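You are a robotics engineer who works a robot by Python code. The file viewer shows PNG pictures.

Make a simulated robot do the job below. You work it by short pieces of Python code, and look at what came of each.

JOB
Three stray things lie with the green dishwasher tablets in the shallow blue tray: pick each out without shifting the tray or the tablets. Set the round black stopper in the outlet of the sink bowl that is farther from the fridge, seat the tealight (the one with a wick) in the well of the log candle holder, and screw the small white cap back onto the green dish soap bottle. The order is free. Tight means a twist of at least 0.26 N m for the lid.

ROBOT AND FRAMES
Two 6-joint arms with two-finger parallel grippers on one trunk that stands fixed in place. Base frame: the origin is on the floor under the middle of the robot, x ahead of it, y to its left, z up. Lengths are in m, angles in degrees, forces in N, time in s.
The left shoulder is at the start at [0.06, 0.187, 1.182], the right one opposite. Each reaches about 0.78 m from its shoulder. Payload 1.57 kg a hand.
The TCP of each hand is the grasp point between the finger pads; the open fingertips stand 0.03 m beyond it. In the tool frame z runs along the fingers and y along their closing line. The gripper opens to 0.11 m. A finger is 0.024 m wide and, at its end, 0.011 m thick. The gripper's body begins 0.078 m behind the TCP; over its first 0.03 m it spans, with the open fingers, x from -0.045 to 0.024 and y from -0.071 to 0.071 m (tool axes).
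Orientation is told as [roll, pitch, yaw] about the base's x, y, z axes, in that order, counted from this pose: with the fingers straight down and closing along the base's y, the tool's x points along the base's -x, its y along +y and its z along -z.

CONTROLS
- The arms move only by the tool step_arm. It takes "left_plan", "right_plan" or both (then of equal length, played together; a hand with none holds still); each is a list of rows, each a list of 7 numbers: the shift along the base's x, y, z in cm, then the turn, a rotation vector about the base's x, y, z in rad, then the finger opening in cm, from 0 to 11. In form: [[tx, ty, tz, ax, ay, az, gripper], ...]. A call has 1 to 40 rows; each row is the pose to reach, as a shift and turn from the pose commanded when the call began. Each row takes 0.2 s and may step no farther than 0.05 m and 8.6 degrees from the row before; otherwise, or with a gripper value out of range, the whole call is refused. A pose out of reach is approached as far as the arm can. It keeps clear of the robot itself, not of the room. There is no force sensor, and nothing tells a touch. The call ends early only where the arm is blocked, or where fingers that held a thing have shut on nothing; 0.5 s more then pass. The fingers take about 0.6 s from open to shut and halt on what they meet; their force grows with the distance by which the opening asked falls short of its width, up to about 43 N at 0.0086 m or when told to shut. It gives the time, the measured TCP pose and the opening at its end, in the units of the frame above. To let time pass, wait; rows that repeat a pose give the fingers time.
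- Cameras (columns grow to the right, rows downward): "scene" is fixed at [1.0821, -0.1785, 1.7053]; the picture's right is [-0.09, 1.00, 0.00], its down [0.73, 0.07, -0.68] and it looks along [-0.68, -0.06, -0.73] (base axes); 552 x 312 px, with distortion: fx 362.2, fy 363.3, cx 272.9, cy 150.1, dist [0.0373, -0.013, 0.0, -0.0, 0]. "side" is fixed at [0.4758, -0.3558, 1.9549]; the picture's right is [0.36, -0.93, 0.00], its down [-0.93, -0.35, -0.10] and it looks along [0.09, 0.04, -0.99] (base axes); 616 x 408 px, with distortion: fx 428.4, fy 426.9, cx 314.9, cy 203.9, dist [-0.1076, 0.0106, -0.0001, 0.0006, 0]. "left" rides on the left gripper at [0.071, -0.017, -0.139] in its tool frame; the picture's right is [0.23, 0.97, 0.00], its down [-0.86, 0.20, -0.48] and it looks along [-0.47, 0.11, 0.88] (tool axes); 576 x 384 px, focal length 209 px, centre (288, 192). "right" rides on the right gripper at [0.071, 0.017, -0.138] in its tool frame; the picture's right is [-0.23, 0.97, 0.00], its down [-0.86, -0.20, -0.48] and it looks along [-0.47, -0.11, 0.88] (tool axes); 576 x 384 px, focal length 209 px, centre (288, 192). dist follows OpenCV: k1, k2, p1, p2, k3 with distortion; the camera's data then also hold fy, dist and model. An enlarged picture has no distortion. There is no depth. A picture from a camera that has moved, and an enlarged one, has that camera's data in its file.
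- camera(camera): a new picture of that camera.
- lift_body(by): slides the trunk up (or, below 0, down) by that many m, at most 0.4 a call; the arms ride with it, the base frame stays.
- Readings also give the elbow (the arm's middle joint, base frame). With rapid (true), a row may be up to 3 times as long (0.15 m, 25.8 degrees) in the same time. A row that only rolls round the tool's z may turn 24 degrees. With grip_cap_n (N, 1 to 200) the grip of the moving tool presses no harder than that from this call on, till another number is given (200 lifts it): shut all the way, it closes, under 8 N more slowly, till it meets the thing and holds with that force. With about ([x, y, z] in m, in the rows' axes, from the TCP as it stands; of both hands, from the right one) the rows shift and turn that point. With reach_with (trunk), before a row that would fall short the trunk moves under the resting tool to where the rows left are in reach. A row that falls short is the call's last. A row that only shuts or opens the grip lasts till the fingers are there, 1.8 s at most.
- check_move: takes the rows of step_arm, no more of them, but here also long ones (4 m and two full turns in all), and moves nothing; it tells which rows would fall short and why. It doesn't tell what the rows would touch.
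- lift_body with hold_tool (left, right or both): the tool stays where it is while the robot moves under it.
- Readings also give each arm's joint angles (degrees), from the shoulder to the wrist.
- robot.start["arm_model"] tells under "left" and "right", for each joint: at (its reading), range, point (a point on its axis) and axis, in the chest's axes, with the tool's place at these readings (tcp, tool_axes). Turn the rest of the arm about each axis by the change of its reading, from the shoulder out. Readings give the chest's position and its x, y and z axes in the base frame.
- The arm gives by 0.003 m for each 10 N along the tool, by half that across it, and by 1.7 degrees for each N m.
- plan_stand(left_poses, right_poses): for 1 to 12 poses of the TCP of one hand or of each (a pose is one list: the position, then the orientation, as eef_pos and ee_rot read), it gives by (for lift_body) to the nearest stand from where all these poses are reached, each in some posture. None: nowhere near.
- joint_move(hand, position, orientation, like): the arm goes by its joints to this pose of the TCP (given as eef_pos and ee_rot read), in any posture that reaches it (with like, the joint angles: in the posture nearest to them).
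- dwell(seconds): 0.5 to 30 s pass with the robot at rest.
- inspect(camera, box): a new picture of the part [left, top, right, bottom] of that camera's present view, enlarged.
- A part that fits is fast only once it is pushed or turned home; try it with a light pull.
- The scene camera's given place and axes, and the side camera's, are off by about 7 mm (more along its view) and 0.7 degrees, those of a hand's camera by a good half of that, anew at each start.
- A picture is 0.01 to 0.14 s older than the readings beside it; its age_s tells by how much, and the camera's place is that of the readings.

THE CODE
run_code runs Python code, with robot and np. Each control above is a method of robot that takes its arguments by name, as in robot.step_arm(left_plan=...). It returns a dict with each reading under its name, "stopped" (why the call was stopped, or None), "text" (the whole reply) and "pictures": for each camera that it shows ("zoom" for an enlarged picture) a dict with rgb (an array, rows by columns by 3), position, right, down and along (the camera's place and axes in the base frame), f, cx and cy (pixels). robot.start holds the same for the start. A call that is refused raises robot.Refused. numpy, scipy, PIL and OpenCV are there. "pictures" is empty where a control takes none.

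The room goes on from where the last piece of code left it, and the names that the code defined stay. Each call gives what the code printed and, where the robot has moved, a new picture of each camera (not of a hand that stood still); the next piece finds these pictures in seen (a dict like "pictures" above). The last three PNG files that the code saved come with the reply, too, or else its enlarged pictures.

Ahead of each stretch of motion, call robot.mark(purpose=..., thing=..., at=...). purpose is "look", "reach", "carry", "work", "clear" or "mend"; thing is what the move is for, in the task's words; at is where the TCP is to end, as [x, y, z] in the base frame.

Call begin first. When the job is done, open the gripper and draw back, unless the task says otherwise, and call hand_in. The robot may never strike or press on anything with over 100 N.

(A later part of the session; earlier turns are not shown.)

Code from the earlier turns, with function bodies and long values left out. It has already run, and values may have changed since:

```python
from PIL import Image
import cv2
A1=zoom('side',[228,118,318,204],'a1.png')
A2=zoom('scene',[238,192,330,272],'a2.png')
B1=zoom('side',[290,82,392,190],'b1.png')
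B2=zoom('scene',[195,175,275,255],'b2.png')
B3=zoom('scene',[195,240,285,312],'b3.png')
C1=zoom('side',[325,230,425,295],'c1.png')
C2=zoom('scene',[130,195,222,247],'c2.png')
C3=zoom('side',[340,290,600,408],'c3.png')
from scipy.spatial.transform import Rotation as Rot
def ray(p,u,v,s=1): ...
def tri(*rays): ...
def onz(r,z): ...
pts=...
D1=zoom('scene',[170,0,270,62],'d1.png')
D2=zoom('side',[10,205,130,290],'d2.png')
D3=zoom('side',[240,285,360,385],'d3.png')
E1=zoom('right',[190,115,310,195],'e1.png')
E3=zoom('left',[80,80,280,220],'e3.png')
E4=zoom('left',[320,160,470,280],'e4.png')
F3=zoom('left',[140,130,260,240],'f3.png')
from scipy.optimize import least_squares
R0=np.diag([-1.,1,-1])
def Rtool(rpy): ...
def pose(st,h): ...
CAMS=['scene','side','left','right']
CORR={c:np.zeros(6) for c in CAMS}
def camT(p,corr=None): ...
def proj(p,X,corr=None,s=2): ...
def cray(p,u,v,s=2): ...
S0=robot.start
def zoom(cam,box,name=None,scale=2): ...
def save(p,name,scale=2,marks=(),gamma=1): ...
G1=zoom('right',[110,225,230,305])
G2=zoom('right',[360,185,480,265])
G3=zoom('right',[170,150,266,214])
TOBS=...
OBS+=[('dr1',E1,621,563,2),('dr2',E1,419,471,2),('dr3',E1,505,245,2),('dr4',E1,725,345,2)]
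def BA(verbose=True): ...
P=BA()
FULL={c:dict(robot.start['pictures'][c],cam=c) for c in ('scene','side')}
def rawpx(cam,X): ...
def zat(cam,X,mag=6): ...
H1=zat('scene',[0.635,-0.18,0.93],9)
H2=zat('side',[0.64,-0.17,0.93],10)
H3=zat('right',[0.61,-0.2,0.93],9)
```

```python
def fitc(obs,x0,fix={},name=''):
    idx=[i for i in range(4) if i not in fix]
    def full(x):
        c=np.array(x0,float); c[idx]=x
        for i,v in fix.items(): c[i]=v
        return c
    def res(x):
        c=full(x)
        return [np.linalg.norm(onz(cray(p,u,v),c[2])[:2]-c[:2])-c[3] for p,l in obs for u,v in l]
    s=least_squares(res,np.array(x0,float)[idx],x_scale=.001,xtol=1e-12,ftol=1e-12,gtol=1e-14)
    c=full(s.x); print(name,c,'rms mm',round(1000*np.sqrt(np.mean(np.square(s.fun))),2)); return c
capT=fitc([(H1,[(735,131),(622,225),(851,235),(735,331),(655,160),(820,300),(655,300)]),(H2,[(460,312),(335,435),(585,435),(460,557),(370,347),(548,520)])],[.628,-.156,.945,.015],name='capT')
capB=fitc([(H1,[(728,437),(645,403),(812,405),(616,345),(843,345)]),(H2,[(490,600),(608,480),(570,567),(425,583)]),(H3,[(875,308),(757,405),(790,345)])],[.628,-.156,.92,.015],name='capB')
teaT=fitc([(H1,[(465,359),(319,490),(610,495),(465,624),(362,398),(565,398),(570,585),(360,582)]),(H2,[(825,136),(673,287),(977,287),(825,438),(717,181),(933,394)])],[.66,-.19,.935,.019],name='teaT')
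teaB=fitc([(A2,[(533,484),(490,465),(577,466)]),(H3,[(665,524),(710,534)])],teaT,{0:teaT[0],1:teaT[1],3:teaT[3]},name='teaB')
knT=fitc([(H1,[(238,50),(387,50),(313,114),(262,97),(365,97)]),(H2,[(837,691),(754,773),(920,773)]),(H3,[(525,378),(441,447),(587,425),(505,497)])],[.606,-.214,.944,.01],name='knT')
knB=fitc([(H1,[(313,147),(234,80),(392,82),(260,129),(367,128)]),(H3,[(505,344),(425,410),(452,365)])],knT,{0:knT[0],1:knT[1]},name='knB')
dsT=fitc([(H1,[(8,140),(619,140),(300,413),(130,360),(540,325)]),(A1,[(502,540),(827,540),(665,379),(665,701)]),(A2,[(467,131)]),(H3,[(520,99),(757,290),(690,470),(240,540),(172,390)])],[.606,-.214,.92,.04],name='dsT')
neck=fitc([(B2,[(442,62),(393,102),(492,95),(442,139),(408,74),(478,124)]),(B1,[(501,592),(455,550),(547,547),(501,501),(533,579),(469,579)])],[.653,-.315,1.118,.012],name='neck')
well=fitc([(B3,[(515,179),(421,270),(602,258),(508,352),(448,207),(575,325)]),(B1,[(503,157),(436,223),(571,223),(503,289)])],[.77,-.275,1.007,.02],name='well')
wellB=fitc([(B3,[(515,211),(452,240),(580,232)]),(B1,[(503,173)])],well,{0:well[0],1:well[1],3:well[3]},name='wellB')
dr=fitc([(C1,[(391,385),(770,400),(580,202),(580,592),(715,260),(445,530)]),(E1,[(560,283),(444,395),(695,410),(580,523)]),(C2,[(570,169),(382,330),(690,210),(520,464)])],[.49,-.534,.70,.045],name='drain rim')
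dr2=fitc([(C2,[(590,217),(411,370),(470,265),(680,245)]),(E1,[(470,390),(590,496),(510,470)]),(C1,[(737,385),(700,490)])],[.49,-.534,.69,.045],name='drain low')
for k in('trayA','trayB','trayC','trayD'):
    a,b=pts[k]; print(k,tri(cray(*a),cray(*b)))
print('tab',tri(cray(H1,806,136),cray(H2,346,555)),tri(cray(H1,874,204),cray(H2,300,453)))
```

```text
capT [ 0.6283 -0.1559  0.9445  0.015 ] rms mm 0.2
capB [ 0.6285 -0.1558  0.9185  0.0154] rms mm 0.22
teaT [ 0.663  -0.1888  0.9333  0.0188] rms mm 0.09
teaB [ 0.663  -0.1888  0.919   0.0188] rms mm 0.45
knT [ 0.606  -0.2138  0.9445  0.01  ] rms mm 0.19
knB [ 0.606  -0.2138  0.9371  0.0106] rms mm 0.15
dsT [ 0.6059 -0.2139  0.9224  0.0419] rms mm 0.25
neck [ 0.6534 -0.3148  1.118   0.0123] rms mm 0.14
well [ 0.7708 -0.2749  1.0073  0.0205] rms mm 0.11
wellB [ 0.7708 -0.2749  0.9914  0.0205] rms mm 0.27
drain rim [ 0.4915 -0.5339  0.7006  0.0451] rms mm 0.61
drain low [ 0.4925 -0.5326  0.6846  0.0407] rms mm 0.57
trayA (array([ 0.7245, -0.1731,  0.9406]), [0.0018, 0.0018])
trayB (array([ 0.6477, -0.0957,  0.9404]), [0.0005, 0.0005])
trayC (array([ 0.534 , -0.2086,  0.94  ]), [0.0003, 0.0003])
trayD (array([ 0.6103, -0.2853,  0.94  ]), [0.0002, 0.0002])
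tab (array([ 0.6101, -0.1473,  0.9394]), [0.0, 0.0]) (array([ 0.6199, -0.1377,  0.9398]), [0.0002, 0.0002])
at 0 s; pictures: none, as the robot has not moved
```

```python
AM=robot.start['arm_model']; CH_R=np.array(S0['chest axes']).T; CH_P=np.array(S0['chest position'])
def fk(h,q,cz=None,full=False):
    m=AM[h]; Rm=np.eye(3); t=np.zeros(3); ps=[]
    for i in range(7):
        pt=np.array(m['point'][i]); ps.append(Rm@pt+t)
        ax=np.array(m['axis'][i])
        if not ax.any(): continue
        Ri=Rot.from_rotvec(ax/np.linalg.norm(ax)*np.radians(q[i]-m['at'][i])).as_matrix()
        t=t+Rm@(pt-Ri@pt); Rm=Rm@Ri
    c=CH_P.copy()
    if cz is not None: c[2]=cz
    p=CH_R@(Rm@np.array(m['tcp'])+t)+c; Rt=CH_R@Rm@np.array(m['tool_axes']).T
    if full: return p,Rt,[CH_R@x+c for x in ps]
    return p,Rt
def HT(head,tilt,roll=0):
    return (Rot.from_euler('z',head,degrees=True)*Rot.from_euler('y',-tilt,degrees=True)*Rot.from_euler('z',roll,degrees=True)).as_matrix()@R0
def rpy(Rm): return Rot.from_matrix(Rm@R0).as_euler('xyz',degrees=True)
JI=[0,1,3,4,5,6]
def ik(h,p,Rm,cz,q0=None):
    rg=np.array(AM[h]['range'])[JI].copy(); rg[2,0]=15
    if q0 is None:
        sh=np.array([0.06,0.187 if h=='left' else -0.187]); a=np.degrees(np.arctan2(p[1]-sh[1],p[0]-sh[0]))
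        q0=[a if h=='left' else -a,50,0,60,0,40,0]
    def Q(x): q=np.zeros(7); q[JI]=x; return q
    def res(x):
        pp,RR=fk(h,Q(x),cz); return np.r_[pp-p,0.2*Rot.from_matrix(RR@Rm.T).as_rotvec()]
    s=least_squares(res,np.clip(np.array(q0,float)[JI],rg[:,0]+.01,rg[:,1]-.01),bounds=(rg[:,0],rg[:,1]),x_scale=30,max_nfev=60,gtol=1e-12)
    return Q(s.x).round(1),round(float(np.linalg.norm(s.fun)),4)
for h in('left','right'): print(fk(h,S0[h+'_joint angles'])[0],S0[h+'_eef_pos'])
def tcp_for(X,Rm,off): return np.array(X)-Rm@np.array(off)
for cz in (1.18,1.14):
  print('cz',cz)
  for nm,X,hd,tl,off in [('stop',[.606,-.214,.93],-3,20,[0,0,.025]),('drain',[.4916,-.5337,.70],-39,20,[0,0,.025]),('drain',[.4916,-.5337,.70],-39,15,[0,0,.025]),('cap',[.628,-.156,.93],-30,45,[0.01,0,.03]),('tea',[.663,-.189,.926],0,50,[.011,0,.03]),('well',[.771,-.275,1.008],-25,50,[.011,0,.03]),('wellup',[.771,-.275,1.04],-25,50,[.011,0,.03]),('well',[.771,-.275,1.008],-25,55,[.011,0,.03])]+[('neck',[.6534,-.3148,1.12],hd,45,[0.01,0,.03]) for hd in (50,40,20,-12,-40,-62,-74)]:
    Rm=HT(hd,tl); print(nm,hd,tl,ik('right',tcp_for(X,Rm,off),Rm,cz))
  for z,tl in((1.0,80),(1.03,85),(1.03,90),(0.98,75)):
    Rm=HT(-40.3,tl); print('hold',z,tl,ik('left',tcp_for([.6534,-.3148,z],Rm,[0,0,.015]),Rm,cz))
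```

```text
[0.3442 0.0044 1.3279] [0.3443, 0.003, 1.3285]
[ 0.3497 -0.3572  1.2594] [0.3506, -0.3584, 1.2591]
cz 1.18
stop -3 20 (array([ 2.7, 52.6,  0. , 80.1, -0.2, 27.3,  0.4]), 0.0)
drain -39 20 (array([38.7, 92.9,  0. , 50.2, -0.3, 16.9,  0.6]), 0.0)
drain -39 15 (array([38.7, 98. ,  0. , 35.5, -0.1, 31.5,  0.4]), 0.0)
cap -30 45 (array([-17. ,  55.1,   0. ,  89.8, -88.6,  31.1, 125.6]), 0.0)
tea 0 50 (array([  0.2,  55.1,   0. ,  97. ,  -0.5, -22.1,   0.3]), 0.0)
well -25 50 (array([  0.2,  70. ,   0. ,  40. , -41.2,  29.1,  53.9]), 0.0)
wellup -25 50 (array([  0.2,  67.3,   0. ,  38.3, -36.7,  32.5,  48.6]), 0.0)
well -25 55 (array([ -0.5,  66.9,   0. ,  50.9, -65.4,  22.8,  78.9]), 0.0)
neck 50 45 (array([ 29.7,  68.6,   0. ,  15. ,  44.4,  84.3, -78.2]), 0.0136)
neck 40 45 (array([ 28.7,  58.4,   0. ,  34.9,  43.6,  72.7, -77. ]), 0.0)
neck 20 45 (array([ 24.5,  40.9,   0. ,  69.1,  45.2,  44.3, -70.6]), 0.0)
neck -12 45 (array([12.2, 32.4,  0. , 84.4,  0.4, 18.2, -0.5]), 0.0)
neck -40 45 (array([  1. ,  38.7,   0. ,  73. , -44.5,  39.4,  67. ]), 0.0)
neck -62 45 (array([ -4.2,  55.2,   0. ,  41.5, -44. ,  68.5,  77.5]), 0.0)
neck -74 45 (array([ -5.4,  68.5,   0. ,  15. , -44.4,  84.3,  78. ]), 0.0132)
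hold 1.0 80 (array([-40.2,  94.6,   0. ,  21.2,  -0.2, -15.8,   0.2]), 0.0)
hold 1.03 85 (array([-40.2,  89.4,   0. ,  30.9,  -0.2, -25.3,   0.1]), 0.0)
hold 1.03 90 (array([-40.2,  96.5,   0. ,  20.6,  -0.2, -27.1,   0.1]), 0.0)
hold 0.98 75 (array([-40.2,  97.2,   0. ,  15. ,  -0.5,  -7.2,   0.5]), 0.0032)
cz 1.14
stop -3 20 (array([ 2.7, 47.9,  0. , 79.3, -0.2, 32.8,  0.4]), 0.0)
drain -39 20 (array([38.7, 84.1,  0. , 60.2, -0.4, 15.7,  0.6]), 0.0)
drain -39 15 (array([38.7, 87.6,  0. , 49. , -0.1, 28.3,  0.4]), 0.0)
cap -30 45 (array([-17. ,  49.3,   0. ,  90.8, -80.8,  31.6, 116.4]), 0.0)
tea 0 50 (array([  0.2,  48.8,   0. ,  98.6,  -0.6, -17.4,   0.4]), 0.0)
well -25 50 (array([  0.2,  66.8,   0. ,  37.6, -35.5,  33.5,  47.3]), 0.0)
wellup -25 50 (array([  0.2,  65.6,   0. ,  32.8, -31. ,  38.5,  41.7]), 0.0)
well -25 55 (array([ -0.5,  62.8,   0. ,  50.2, -55.9,  25.2,  68.5]), 0.0)
neck 50 45 (array([ 29.8,  64.6,   0. ,  15. ,  44.5,  85.6, -75.5]), 0.0208)
neck 40 45 (array([ 28.7,  63.7,   0. ,  15. ,  41.6,  83.1, -66.9]), 0.002)
neck 20 45 (array([ 24.5,  39.4,   0. ,  62.7,  40.2,  50.1, -63.3]), 0.0)
neck -12 45 (array([12.2, 30.1,  0. , 79. ,  0.3, 25.9, -0.4]), 0.0)
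neck -40 45 (array([  1. ,  37. ,   0. ,  66.9, -38.8,  45.3,  59.3]), 0.0)
neck -62 45 (array([ -4.2,  58. ,   0. ,  26.7, -41.5,  77.4,  69. ]), 0.0)
neck -74 45 (array([ -5.5,  64.6,   0. ,  15. , -44.5,  85.6,  75.3]), 0.0203)
hold 1.0 80 (array([-40.2,  83.6,   0. ,  35.9,  -0.2, -19.5,   0.2]), 0.0)
hold 1.03 85 (array([-40.2,  80.8,   0. ,  40.2,  -0.2, -26. ,   0.1]), 0.0)
hold 1.03 90 (array([-40.2,  84.7,   0. ,  37. ,  -0.1, -31.7,   0.1]), 0.0)
hold 0.98 75 (array([-40.2,  86. ,   0. ,  30.1,  -0.3, -11.1,   0.3]), 0.0)
at 0 s; pictures: none, as the robot has not moved
```

```python
I1=zoom('scene',[190,178,270,256]); I2=zat('side',[.6534,-.3148,1.02],8)
NX,NY=neck[0],neck[1]
axis=np.array([[NX,NY,z] for z in np.arange(0.92,1.121,0.02)])
save(I1,'i1.png',3,[axis],gamma=.6); save(I2,'i2.png',2,[axis],gamma=.7)
I3=zoom('right',[285,190,357,238]); save(I3,'i3.png',2,[axis],gamma=.7)
```

```text
at 0 s; pictures: i1.png, i2.png, i3.png
```

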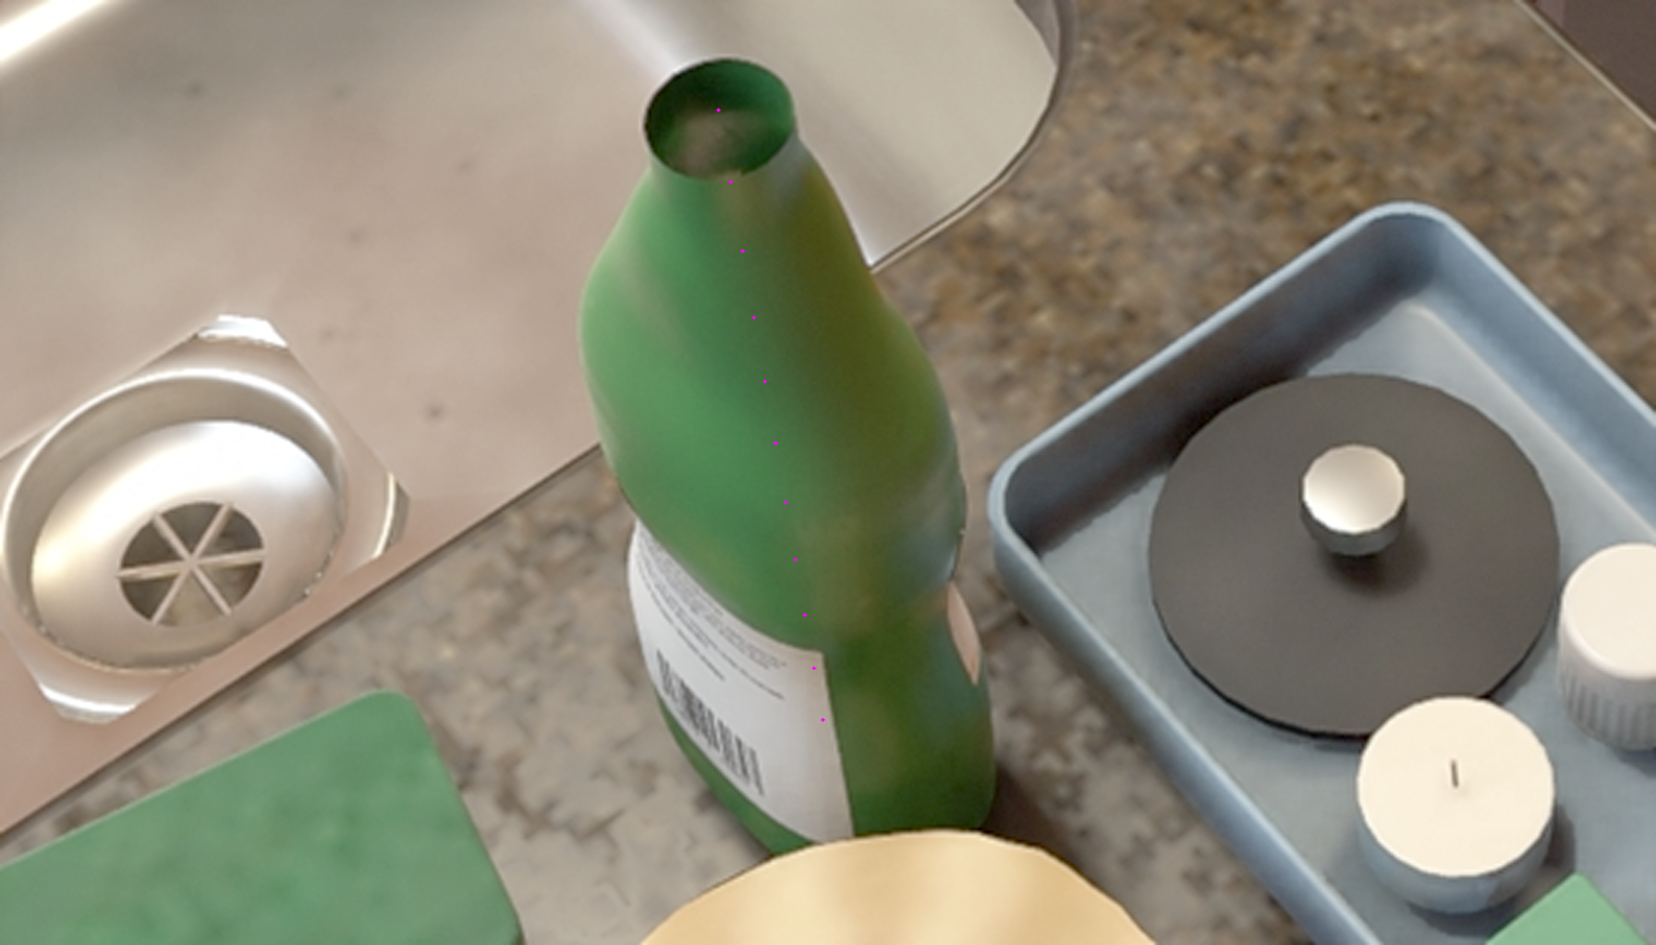

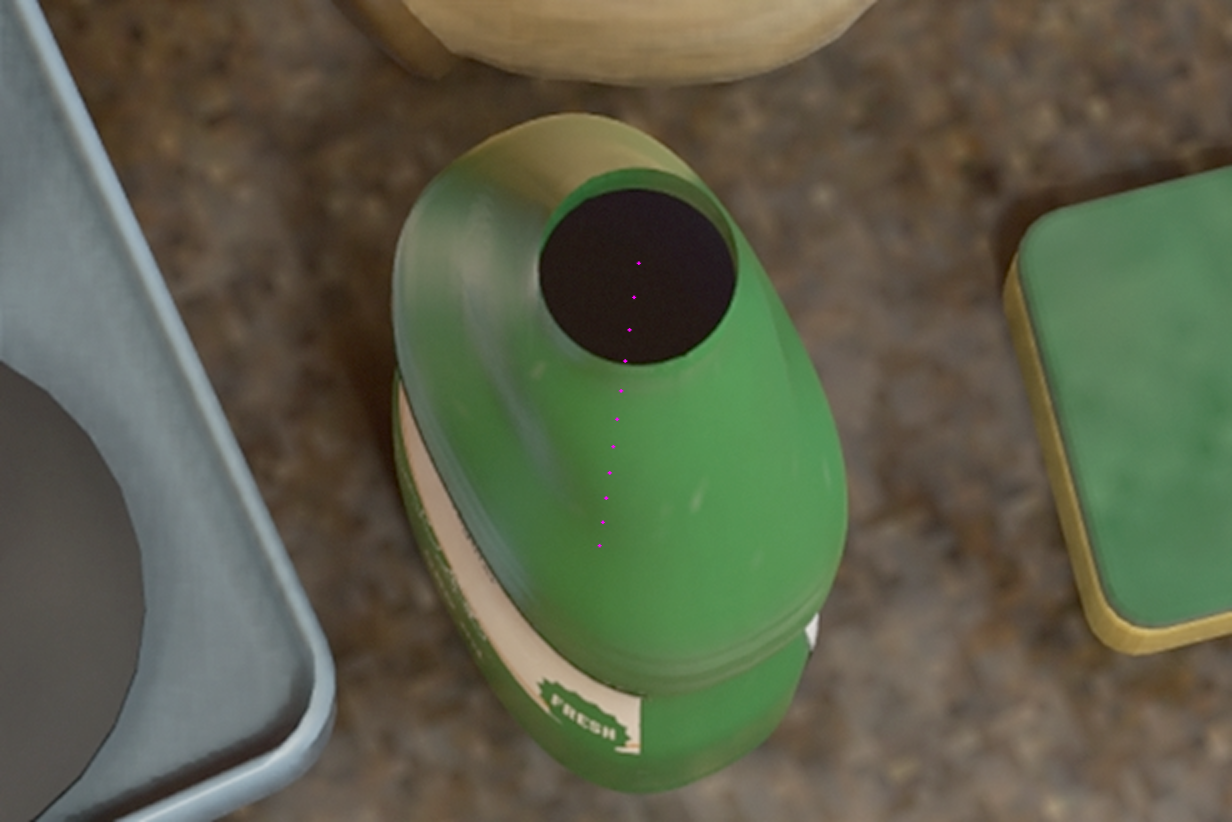

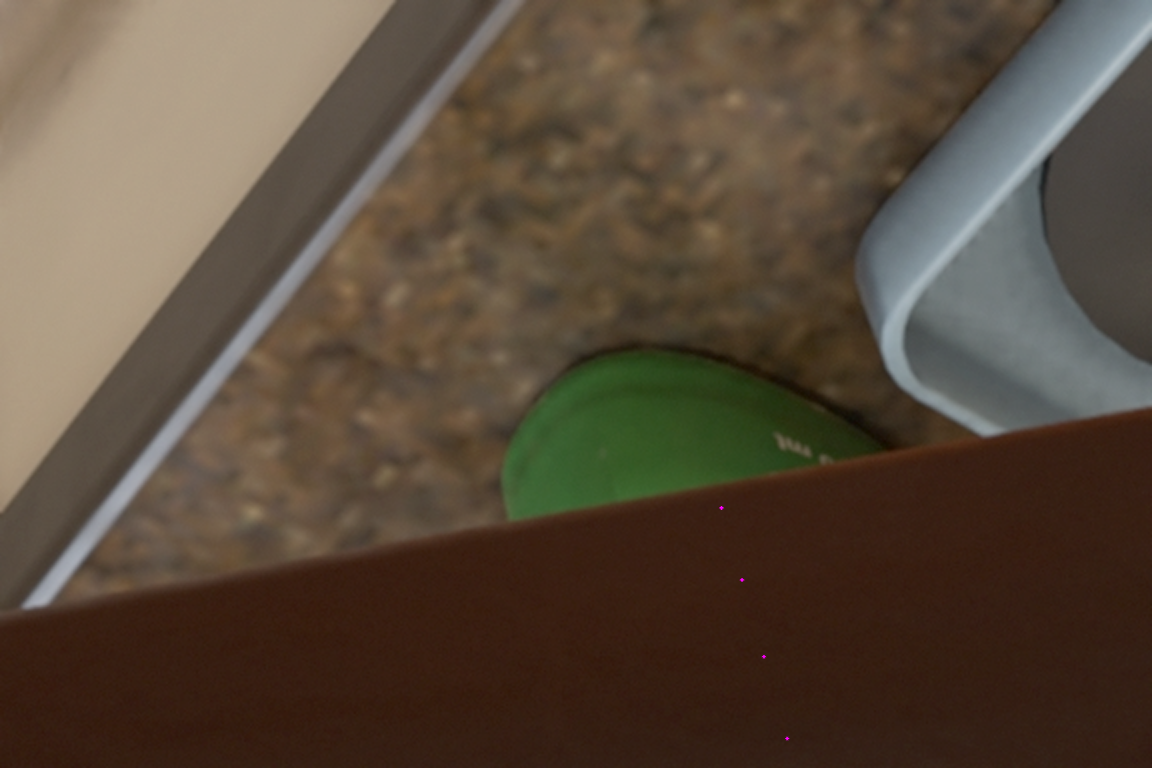

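```python
def ab(X): X=np.array(X); return np.stack([(X[...,0]+X[...,1])/2**.5,(X[...,0]-X[...,1])/2**.5,X[...,2]],-1)
def xy(a,b,z): return np.array([(a+b)/2**.5,(a-b)/2**.5,z])
def ortho(p,z,a0,a1,b0,b1,res):
    A,B=np.meshgrid(np.arange(a1,a0,-res),np.arange(b0,b1,res),indexing='ij')
    X=np.stack([(A+B)/2**.5,(A-B)/2**.5,np.full_like(A,z)],-1)
    uv=(proj(p,X,s=1)-.5).astype(np.float32)
    im=cv2.remap(p['rgb'],uv[...,0],uv[...,1],cv2.INTER_CUBIC)
    for a in np.arange(np.ceil(a0*10)/10,a1,.1):
        r=int((a1-a)/res); cv2.line(im,(0,r),(im.shape[1],r),(0,255,255),1); cv2.putText(im,'a%.1f'%a,(0,r),0,.5,(0,255,255))
    for b in np.arange(np.ceil(b0*10)/10,b1,.1):
        c=int((b-b0)/res); cv2.line(im,(c,0),(c,im.shape[0]),(0,255,255),1); cv2.putText(im,'b%.1f'%b,(c,12),0,.5,(0,255,255))
    return im
J1=zoom('side',[130,60,616,408])
Image.fromarray(ortho(J1,0.914,-0.4,0.55,0.35,1.2,.001)).save('o.png')
J2=zoom('scene',[0,50,200,230],'j2.png')
```

```text
at 0 s; pictures: o.png, j2.png
```

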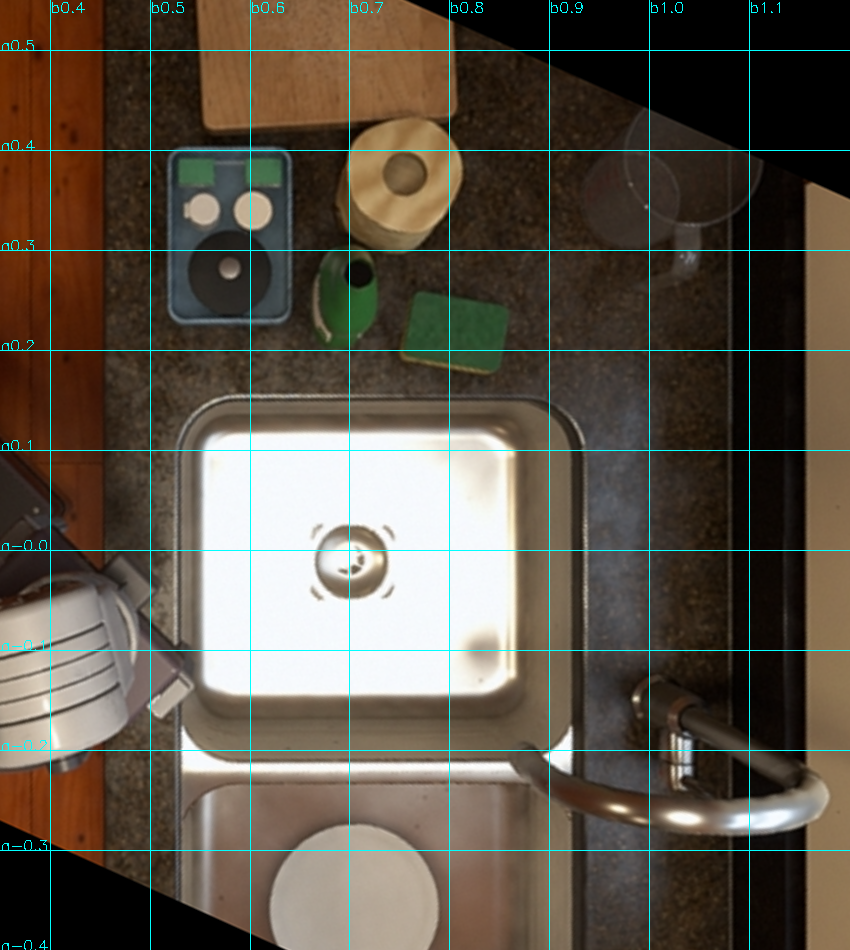

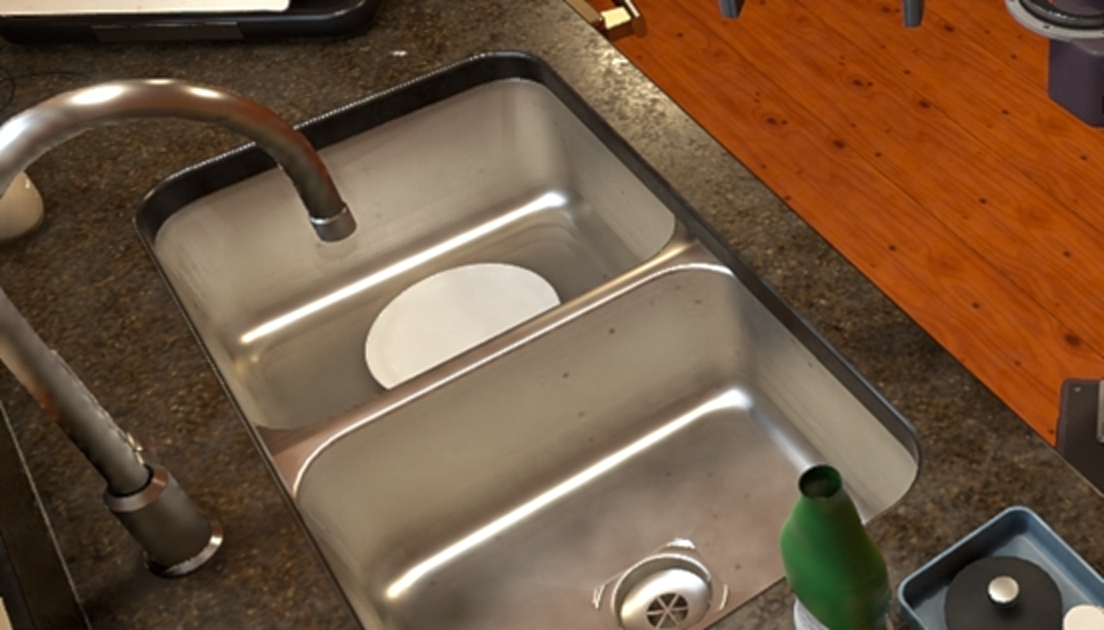

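```python
sp=tri(cray(C3,570,265),cray(J2,335,228)); print(sp,ab(sp[0]))
sp=ab(sp[0])
def sbox(Q,lo,hi):
    lo=np.array(lo);hi=np.array(hi); d=np.abs(Q-(lo+hi)/2)-(hi-lo)/2
    return np.linalg.norm(np.maximum(d,0),axis=-1)+np.minimum(d.max(-1),0)
def scyl(X,c,r,z0,z1):
    d=np.stack([np.linalg.norm(X[:,:2]-np.array(c[:2]),axis=1)-r,np.abs(X[:,2]-(z0+z1)/2)-(z1-z0)/2],1)
    return np.linalg.norm(np.maximum(d,0),axis=1)+np.minimum(d.max(1),0)
BZ=[0.914,0.97,0.995,1.03,1.05,1.08,1.11,1.118]; BA_=[.041,.041,.037,.041,.039,.027,.0135,.0125]; BB_=[.024,.024,.022,.025,.024,.019,.013,.0125]
def sbottle(X):
    Q=ab(X)-ab([NX,NY,0]); z=np.clip(Q[:,2],BZ[0],BZ[-1]); A=np.interp(z,BZ,BA_); B=np.interp(z,BZ,BB_)
    d=np.hypot(np.maximum(np.abs(Q[:,0])-(A-B),0),Q[:,1])-B
    dz=np.maximum(Q[:,2]-BZ[-1],0)
    return np.where(dz>0,np.hypot(np.maximum(d,0),dz),d*.92)
SC={
'counter':lambda X:np.maximum(sbox(ab(X),[-2,.452,0],[2,1.2,.914]),-sbox(ab(X),[-.205,.54,.703],[.145,.91,2])),
'tray':lambda X:np.maximum(sbox(ab(X),[.223,.518,.914],[.397,.641,.9405]),-sbox(ab(X),[.231,.526,.918],[.389,.633,2])),
'tab1':lambda X:sbox(ab(X),[.362,.5945,.917],[.388,.630,.93]),
'tab2':lambda X:sbox(ab(X),[.362,.529,.917],[.388,.5645,.93]),
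'cap':lambda X:np.minimum(scyl(X,capT,.0155,.917,.945),sbox(ab(X),[.327,.5355,.937],[.341,.545,.94])),
'tea':lambda X:scyl(X,teaT,.019,.917,.9335),
'stop':lambda X:np.minimum(scyl(X,dsT,.042,.917,.924),scyl(X,knT,.0106,.92,.9445)),
'bottle':sbottle,
'log':lambda X:scyl(X,well,.058,.914,1.0073),
'sponge':lambda X:sbox(ab(X),[.17,.75,.914],[.255,.86,.95]),
'board':lambda X:sbox(ab(X),[.415,.545,.914],[.8,.81,.94]),
'tap':lambda X:sbox(ab(X),[sp[0]-.03,sp[1]-.02,sp[2]-.01],[sp[0]+.03,1.05,1.33]),
}
def boxpts(lo,hi,st):
    g=[np.linspace(l,h,max(2,int(np.ceil((h-l)/st))+1)) for l,h in zip(lo,hi)]
    return np.stack(np.meshgrid(*g,indexing='ij'),-1).reshape(-1,3)
def handpts(h,g):
    L=[]
    for s in(1,-1):
        for lo,hi,st in(([-.012,g/2,0],[.012,g/2+.011,.03],.004),([-.013,g/2,-.1],[.013,g/2+.017,0],.009)):
            L.append(boxpts(lo,hi,st)*[1,s,1])
    L.append(boxpts([-.025,-.058,-.15],[.025,.058,-.078],.012)); L.append(boxpts([-.045,-.02,-.13],[-.024,.02,-.075],.012))
    Pp=np.concatenate(L); r=np.zeros(len(Pp))
    ex=[[0,0,z] for z in np.arange(-.16,-.25,-.02)]+[[.071,.017 if h=='right' else -.017,-.138]]
    return np.concatenate([Pp,ex]),np.r_[r,[.047]*(len(ex)-1),.028]
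def bodypts(h,p,Rm,g,q=None,cz=None):
    Pp,r=handpts(h,g); X=Pp@Rm.T+p
    if q is not None:
        ps=fk(h,q,cz,True)[2]
        ex=np.concatenate([np.linspace(ps[a],ps[b],7) for a,b in((1,3),(3,4),(4,5))])
        X=np.concatenate([X,ex]); r=np.r_[r,[.05]*len(ex)]
    return X,r
def clear(h,p,Rm,g,skip=(),q=None,cz=None):
    X,r=bodypts(h,p,Rm,g,q,cz)
    return {k:round(float((f(X)-r).min()*1000),1) for k,f in SC.items() if k not in skip}
def near(d,th=30): return {k:v for k,v in d.items() if v<th}
CORNER=[.012,0,.03]
for hd in (10,0,-10,-20,-30,-45):
    Rm=HT(hd,50); print('tea',hd,near(clear('right',tcp_for([teaT[0],teaT[1],.925],Rm,CORNER),Rm,.046)))
for hd in (-15,-25,-35,-45):
    Rm=HT(hd,45); print('cap',hd,near(clear('right',tcp_for([capT[0],capT[1],.929],Rm,CORNER),Rm,.040)))
for hd in (0,-10,-20,-25,-30,-35):
  for tl in (48,53):
    Rm=HT(hd,tl); p=tcp_for([well[0],well[1],1.009],Rm,CORNER); print('well',hd,tl,near(clear('right',p,Rm,.046),60),ik('right',p+[0,0,.02],Rm,1.16))
```

```text
(array([ 0.472 , -0.6828,  1.118 ]), [0.0019, 0.0019]) [-0.149   0.8166  1.118 ]
tea 10 {'counter': 11.0, 'tray': -3.1, 'tab1': 10.2, 'tab2': 12.3, 'cap': -3.4, 'tea': 4.0, 'stop': 13.2}
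tea 0 {'counter': 11.0, 'tray': -0.7, 'tab1': 7.2, 'tab2': 11.8, 'cap': -1.5, 'tea': 4.0, 'stop': 10.5}
tea -10 {'counter': 11.0, 'tray': 0.6, 'tab1': 3.9, 'tab2': 11.4, 'cap': 1.2, 'tea': 4.0, 'stop': 7.2}
tea -20 {'counter': 11.0, 'tray': 2.9, 'tab1': 1.2, 'tab2': 12.7, 'cap': 3.9, 'tea': 4.0, 'stop': 3.6}
tea -30 {'counter': 11.0, 'tray': 7.0, 'tab1': -1.9, 'tab2': 14.3, 'cap': 6.2, 'tea': 4.0, 'stop': 1.0}
tea -45 {'counter': 11.0, 'tray': 7.0, 'tab1': -5.0, 'tab2': 19.6, 'cap': 13.0, 'tea': 4.0, 'stop': 1.0}
cap -15 {'counter': 15.0, 'tray': 1.8, 'tab2': 1.1, 'cap': 4.5, 'tea': 13.1, 'stop': 5.0}
cap -25 {'counter': 15.0, 'tray': 4.4, 'tab2': -1.0, 'cap': 4.5, 'tea': 15.9, 'stop': 5.0}
cap -35 {'counter': 15.0, 'tray': 7.1, 'tab2': -1.0, 'cap': 4.5, 'tea': 18.8, 'stop': 5.0}
cap -45 {'counter': 15.0, 'tray': 9.0, 'tab1': 28.0, 'tab2': -1.0, 'cap': 4.5, 'tea': 21.2, 'stop': 5.0}
well 0 48 {'bottle': -12.3, 'log': 1.7} (array([  9.6,  64.2,   0. ,  41.1,  15.4,  27.9, -20.1]), 0.0)
well 0 53 {'bottle': -17.2, 'log': 1.7} (array([  9.9,  59.9,   0. ,  54. ,  30.9,  15.5, -36. ]), 0.0)
well -10 48 {'bottle': -15.5, 'log': 1.7} (array([ 5.9, 63.5,  0. , 42.6, -6.9, 26.2,  8.9]), 0.0)
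well -10 53 {'bottle': -16.1, 'log': 1.7} (array([  5.8,  59.4,   0. ,  55.2, -15.2,  12.9,  17.4]), 0.0)
well -20 48 {'bottle': -8.5, 'log': 1.7} (array([  2.3,  66.5,   0. ,  36.3, -24.6,  33. ,  33. ]), 0.0)
well -20 53 {'bottle': -11.5, 'log': 1.7} (array([  1.7,  61.6,   0. ,  50.6, -42.7,  21.7,  51.9]), 0.0)
well -25 48 {'bottle': -1.6, 'log': 1.7} (array([  0.5,  70.4,   0. ,  28.1, -28.7,  39.8,  39.7]), 0.0)
well -25 53 {'bottle': -2.8, 'log': 1.7} (array([ -0.2,  64. ,   0. ,  45.6, -46.3,  28. ,  58.5]), 0.0)
well -30 48 {'bottle': 6.5, 'log': 1.7} (array([ -1. ,  76.8,   0. ,  15. , -30.6,  48.3,  43.1]), 0.0028)
well -30 53 {'bottle': 6.1, 'log': 1.7} (array([ -1.9,  67.7,   0. ,  37.7, -46.6,  35.5,  61.3]), 0.0)
well -35 48 {'bottle': 14.9, 'log': 1.7} (array([ -2.3,  77.1,   0. ,  15. , -35.1,  50.1,  50.3]), 0.0094)
well -35 53 {'bottle': 14.5, 'log': 1.7} (array([ -3.6,  76.1,   0. ,  20.1, -43.2,  46.7,  58.4]), 0.0)
at 0 s; pictures: none, as the robot has not moved
```

```python
for tl in (55,58,61,65):
  for hd in (-33,-38,-43,-48):
    Rm=HT(hd,tl); p=tcp_for([well[0],well[1],1.009],Rm,CORNER); q,e=ik('right',p+[0,0,.02],Rm,1.18,[0,60,0,40,-45,30,60]); print('well',hd,tl,near(clear('right',p,Rm,.046,q=q,cz=1.16),60),q,e)
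  Rm=HT(-15,tl); p=tcp_for([teaT[0],teaT[1],.926],Rm,CORNER); print('  tea',near(clear('right',p,Rm,.044,skip=('cap','stop'))),ik('right',p,Rm,1.18,[0,60,0,80,-130,30,130]),ik('right',p,Rm,1.18,[0,60,0,80,30,-30,-30]))
```

```text
well -33 55 {'bottle': 11.0, 'log': 1.7} [ -3.3  70.6   0.   37.9 -55.4  36.1  72.4] 0.0
well -38 55 {'bottle': 19.6, 'log': 1.7} [ -4.9  81.4   0.   15.  -47.9  48.5  64.2] 0.0004
well -43 55 {'bottle': 27.6, 'log': 1.7} [ -5.9  81.7   0.   15.  -51.   51.   69.8] 0.0099
well -48 55 {'bottle': 31.3, 'log': 1.7} [ -6.8  82.    0.   15.  -53.2  53.3  74.6] 0.02
  tea {'counter': 12.0, 'tray': 4.2, 'tab1': 3.5, 'tab2': 12.0, 'tea': 3.0} (array([  -7.9,   57.6,    0. ,   97. , -143.8,   32.7,  162. ]), 0.0) (array([ -7.9,  57.6,   0. ,  97. ,  36.2, -32.7, -18. ]), 0.0)
well -33 58 {'bottle': 11.0, 'log': 1.7} [ -3.9  68.9   0.   44.2 -66.6  33.7  84.1] 0.0
well -38 58 {'bottle': 19.7, 'log': 1.7} [ -5.5  75.1   0.   30.9 -59.9  42.4  78.5] 0.0
well -43 58 {'bottle': 27.2, 'log': 1.7} [ -6.7  82.8   0.   15.  -55.3  50.8  73.6] 0.006
well -48 58 {'bottle': 31.0, 'log': 1.7} [ -7.5  83.1   0.   15.  -57.4  53.2  78. ] 0.0167
  tea {'counter': 12.0, 'tray': 5.0, 'tab1': 3.9, 'tab2': 11.4, 'tea': 3.0} (array([  -8.4,   58.8,    0. ,   98.5, -146.7,   37.9,  165.5]), 0.0) (array([ -8.4,  58.8,   0. ,  98.5,  33.2, -37.9, -14.4]), 0.0)
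well -33 61 {'bottle': 11.0, 'log': 1.7} [ -4.4  68.    0.   48.9 -77.6  32.9  95.6] 0.0
well -38 61 {'bottle': 19.8, 'log': 1.7} [ -6.1  73.3   0.   37.7 -69.5  40.5  88.9] 0.0
well -43 61 {'bottle': 26.8, 'log': 1.7} [ -7.4  83.9   0.   15.  -59.9  50.7  77.5] 0.0026
well -48 61 {'bottle': 30.8, 'log': 1.7} [ -8.2  84.2   0.   15.  -61.6  53.3  81.5] 0.0139
  tea {'counter': 12.0, 'tray': 5.8, 'tab1': 4.3, 'tab2': 10.8, 'tea': 3.0} (array([  -8.9,   60.2,    0. ,   99.7, -148.8,   43.1,  168.2]), 0.0) (array([ -8.9,  60.2,   0. ,  99.7,  31.2, -43.1, -11.7]), 0.0)
well -33 65 {'tray': 58.0, 'cap': 53.5, 'bottle': 11.1, 'log': 1.7} [ -5.   67.8   0.   53.5 -91.1  33.9 109.5] 0.0
well -38 65 {'tray': 58.0, 'cap': 53.5, 'bottle': 20.0, 'log': 1.7} [ -6.8  72.4   0.   43.5 -81.1  40.2 101.2] 0.0
well -43 65 {'tray': 58.0, 'cap': 54.5, 'bottle': 26.4, 'log': 1.7} [ -8.3  81.7   0.   23.5 -69.8  48.9  88.6] 0.0
well -48 65 {'tray': 58.0, 'cap': 58.3, 'bottle': 30.4, 'log': 1.7} [ -9.1  85.8   0.   15.  -67.4  53.6  86.4] 0.0107
  tea {'counter': 3.7, 'tray': 6.8, 'tab1': 4.8, 'tab2': 10.2, 'tea': 3.0} (array([  -9.4,   62.4,    0. ,  100.7, -150.6,   49.9,  170.9]), 0.0) (array([ -9.5,  62.4,   0. , 100.7,  29.4, -49.9,  -9. ]), 0.0)
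at 0 s; pictures: none, as the robot has not moved
```

```python
from scipy.interpolate import PchipInterpolator
ST=dict(S0)
CMD={'left':dict(p=np.array([0.344,0.0037,1.328]),hd=0.,tl=0.,g=.11),'right':dict(p=np.array([0.3501,-0.3576,1.2598]),hd=0.,tl=0.,g=.11)}
LOG=[]
def curW(h,off):
    c=CMD[h]; return np.r_[c['p']+HT(c['hd'],c['tl'])@np.array(off),c['hd'],c['tl'],c['g']]
def path(h,W,off=(0,0,0),v=.9,acc=.3,vend=None,n=None):
    W=np.array([curW(h,off)]+[list(w) for w in W],float)
    def cost(A):
        Rs=Rot.from_matrix([HT(a[3],a[4]) for a in A]); Pp=A[:,:3]-Rs.apply(off)
        return np.maximum(np.linalg.norm(np.diff(Pp,axis=0),axis=1)/.05,np.degrees((Rs[1:]*Rs[:-1].inv()).magnitude())/8.6)+1e-6
    s=np.r_[0,np.cumsum(cost(W))]
    f=PchipInterpolator(s,W); u=np.linspace(0,s[-1],400); S=np.r_[0,np.cumsum(cost(f(u)))]
    dec=vend or acc
    vv=np.minimum(v,np.minimum(np.sqrt(2*acc*S+1e-6),np.sqrt(2*dec*(S[-1]-S)+1e-6)))
    T=np.r_[0,np.cumsum(np.diff(S)/((vv[1:]+vv[:-1])/2))]
    N=n or max(1,int(np.ceil(T[-1])))
    A=f(np.interp(np.linspace(0,T[-1],N+1)[1:],T,u))
    return [dict(p=a[:3]-HT(a[3],a[4])@np.array(off),hd=a[3],tl=a[4],g=a[5]) for a in A]
def rows(h,pl):
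    c=CMD[h]; Rc=HT(c['hd'],c['tl'])
    return [[float(x) for x in np.r_[(w['p']-c['p'])*100,Rot.from_matrix(HT(w['hd'],w['tl'])@Rc.T).as_rotvec(),np.clip(w['g']*100,0,11)]] for w in pl]
def vet(h,pl,skip=(),th=30,gap=None,held=None,every=1):
    q=ST[h+'_joint angles']; cz=ST['chest position'][2]
    for i,w in enumerate(pl):
        Rm=HT(w['hd'],w['tl']); q,e=ik(h,w['p'],Rm,cz,q)
        if i%every and i<len(pl)-1: continue
        s=''
        if held is not None:
            X=held@Rm.T+w['p']; s=near({k:round(float(f(X).min()*1000),1) for k,f in SC.items() if k not in skip},th)
        print(i,w['p'].round(3),round(w['hd']),round(w['tl']),round(w['g'],3),q[JI].round(0),e or '',near(clear(h,w['p'],Rm,gap or w['g'],skip,q,cz),th),s)
    print(robot.check_move(**{h+'_plan':rows(h,pl)})['text'])
def report(r,hs):
    for h in hs:
        c=CMD[h]; t,Rm=pose(r,h); cz=r['chest position'][2]
        pf,Rf=fk(h,r[h+'_joint angles'],cz)
        print(h,'tcp',t,'err mm',((t-c['p'])*1000).round(1),'fk err',((pf-c['p'])*1000).round(1),'rot err',np.degrees(Rot.from_matrix(Rm@HT(c['hd'],c['tl']).T).as_rotvec()).round(2),'gap',r[h+'_finger_gap'],r[h+'_joint angles'])
    print('t',r['time'],'stopped',r['stopped'],'chest',r['chest position'])
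def go(right=None,left=None,**kw):
    global ST
    pls={h:pl for h,pl in(('right',right),('left',left)) if pl}
    n=max(len(p) for p in pls.values())
    pls={h:pl+[pl[-1]]*(n-len(pl)) for h,pl in pls.items()}
    r=robot.step_arm(**{h+'_plan':rows(h,pl) for h,pl in pls.items()},**kw)
    for h,pl in pls.items(): CMD[h]=dict(pl[-1])
    ST={k:v for k,v in r.items() if k!='pictures'}; LOG.append((ST,{h:dict(CMD[h]) for h in CMD}))
    report(r,pls)
    if r['stopped']: print(r['text'])
    return r
KOFF=[.003,0,.021]
KN=np.array([knT[0],knT[1],.941])
pl=path('right',[[.56,-.222,1.07,-6,18,.05],[KN[0],KN[1],.985,-8,20,.04]],KOFF)
vet('right',pl,th=50)
```

```text
0 [ 0.356 -0.353  1.258] 0 1 0.108 [ 30.  11.  76.   0.  92. -29.]  {} 
1 [ 0.372 -0.339  1.251] -1 2 0.103 [ 27.  11.  78.   1.  89. -26.]  {} 
2 [ 0.399 -0.317  1.237] -1 5 0.095 [ 22.  12.  80.   2.  83. -21.]  {} 
3 [ 0.43  -0.292  1.217] -2 8 0.085 [ 17.  13.  83.   2.  76. -16.]  {} 
4 [ 0.461 -0.27   1.194] -3 11 0.076 [ 13.  16.  85.   2.  68. -10.]  {} 
5 [ 0.491 -0.251  1.166] -4 13 0.067 [ 9. 20. 86.  1. 61. -6.]  {} 
6 [ 0.52  -0.235  1.136] -5 16 0.059 [ 6. 24. 86.  0. 54. -2.]  {} 
7 [ 0.547 -0.224  1.102] -6 18 0.052 [ 4. 30. 85. -1. 47.  2.]  {} 
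8 [ 0.573 -0.218  1.066] -7 19 0.046 [ 3. 37. 82. -2. 42.  5.]  {} 
9 [ 0.59  -0.214  1.033] -7 20 0.042 [ 2. 43. 80. -3. 38.  7.]  {} 
10 [ 0.599 -0.213  1.013] -8 20 0.041 [ 2. 46. 78. -4. 36.  8.]  {'tray': 39.8, 'cap': 41.5, 'stop': 37.5, 'bottle': 47.9} 
11 [ 0.602 -0.213  1.006] -8 20 0.04 [ 2. 48. 77. -4. 36.  9.]  {'tray': 33.0, 'cap': 34.6, 'stop': 30.7, 'bottle': 45.8} 
every row is in reach
at 0 s; pictures: scene, side
```

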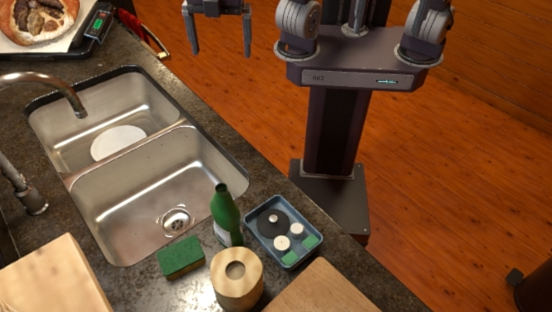

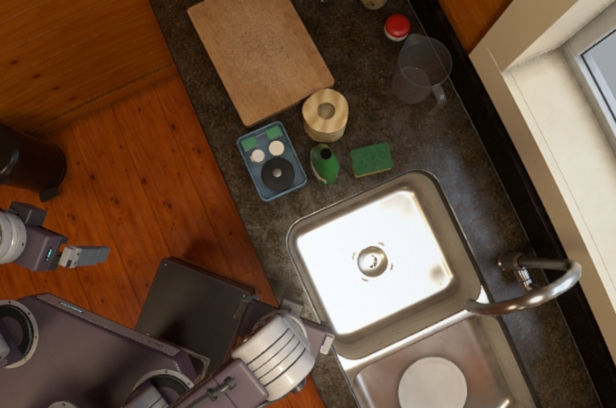

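```python
robot.mark(purpose='reach',thing='round black stopper',at=[float(x) for x in tcp_for(KN,HT(-8,20),KOFF)])
r=go(right=pl); S1=ST
K1=zat('right',[.625,-.195,.935],3); save(K1,'k1.png',2,[knT[:3],capT[:3],teaT[:3]],gamma=.7)
K2=zat('scene',[.605,-.213,.975],5); save(K2,'k2.png',2,gamma=.7)
K3=zat('scene',[.59,-.213,1.085],5); save(K3,'k3.png',2,gamma=.7)
t,Rm=pose(S1,'right'); print((K1['position']-t)@Rm)
```

```text
right tcp [ 0.6013 -0.213   1.0058] err mm [-0.4  0.2  0. ] fk err [-2.   0.4  0.7] rot err [-0.07  0.21  0.27] gap 0.0392 [1.7, 47.3, 0.0, 77.6, -3.8, 35.4, 8.7]
t 3.6 stopped None chest [0.0016, -0.001, 1.1818]
[ 0.0724  0.0173 -0.1395]
at 4 s; pictures: scene, right, side, k1.png, k2.png, k3.png
```

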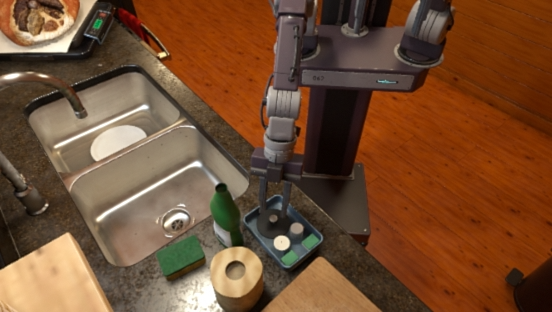

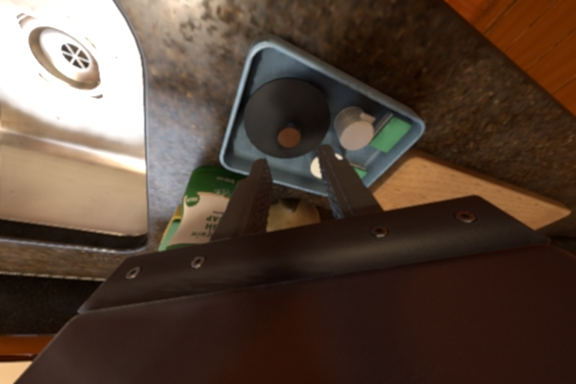

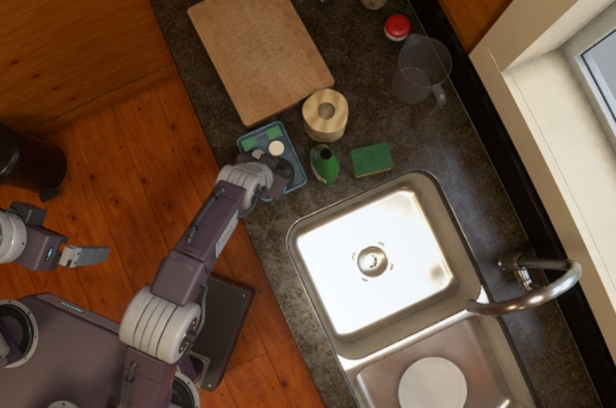

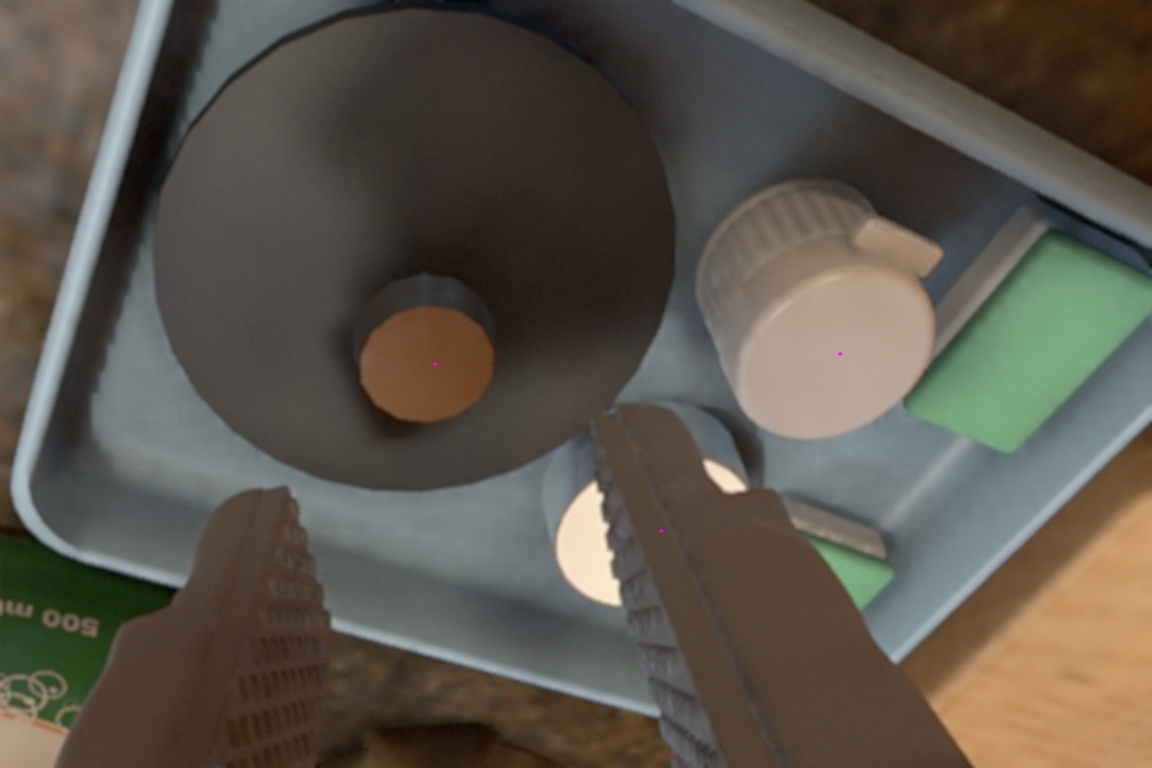

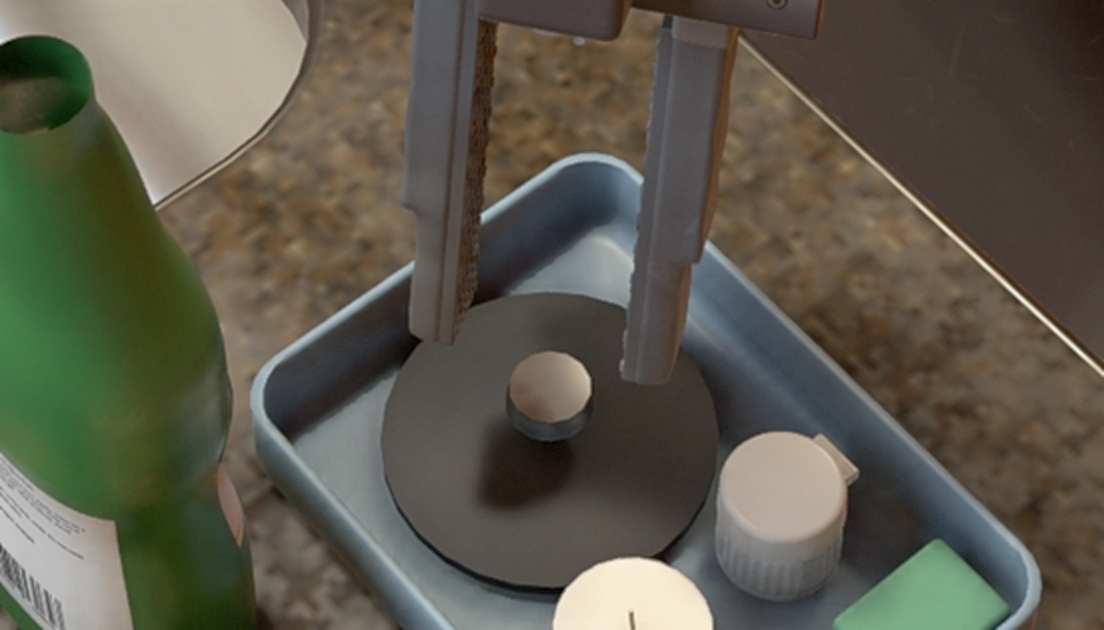

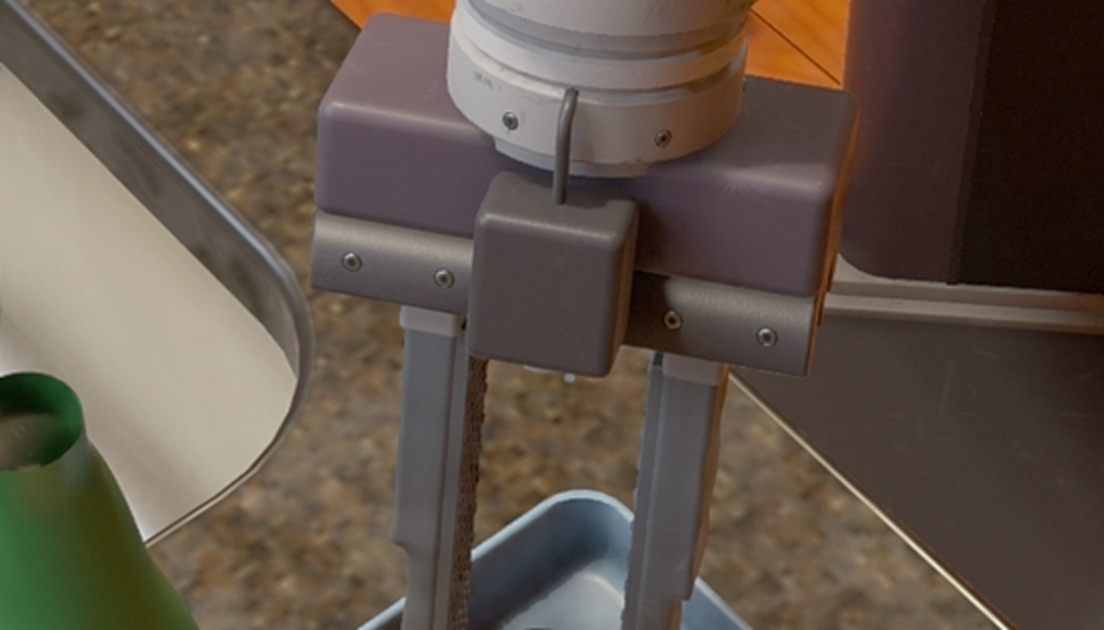

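```python
K4=zat('right',P['drain'],4); save(K4,'k4.png',2,[P[k] for k in('drain','dr1','dr2','dr3','dr4')],gamma=1)
K5=zoom('right',[130,140,330,273]); save(K5,'k5.png',2,[axis],gamma=.7)
for p,st in((E1,S0),(K1,S1)):
    t,Rm=pose(st,'right'); Rc=np.stack([p['right'],p['down'],p['along']],1); print(Rm.T@Rc)
print(HT(-8,20).T@np.stack([K1['right'],K1['down'],K1['along']],1))
```

```text
[[-0.2274 -0.8549 -0.4663]
 [ 0.9739 -0.1996 -0.1088]
 [-0.0001 -0.4789  0.8779]]
[[-0.2282 -0.8544 -0.4669]
 [ 0.9736 -0.2004 -0.1092]
 [-0.0003 -0.4794  0.8776]]
[[-0.2234 -0.8571 -0.4643]
 [ 0.9747 -0.1962 -0.1069]
 [ 0.0004 -0.4764  0.8792]]
at 4 s; pictures: k4.png, k5.png
```

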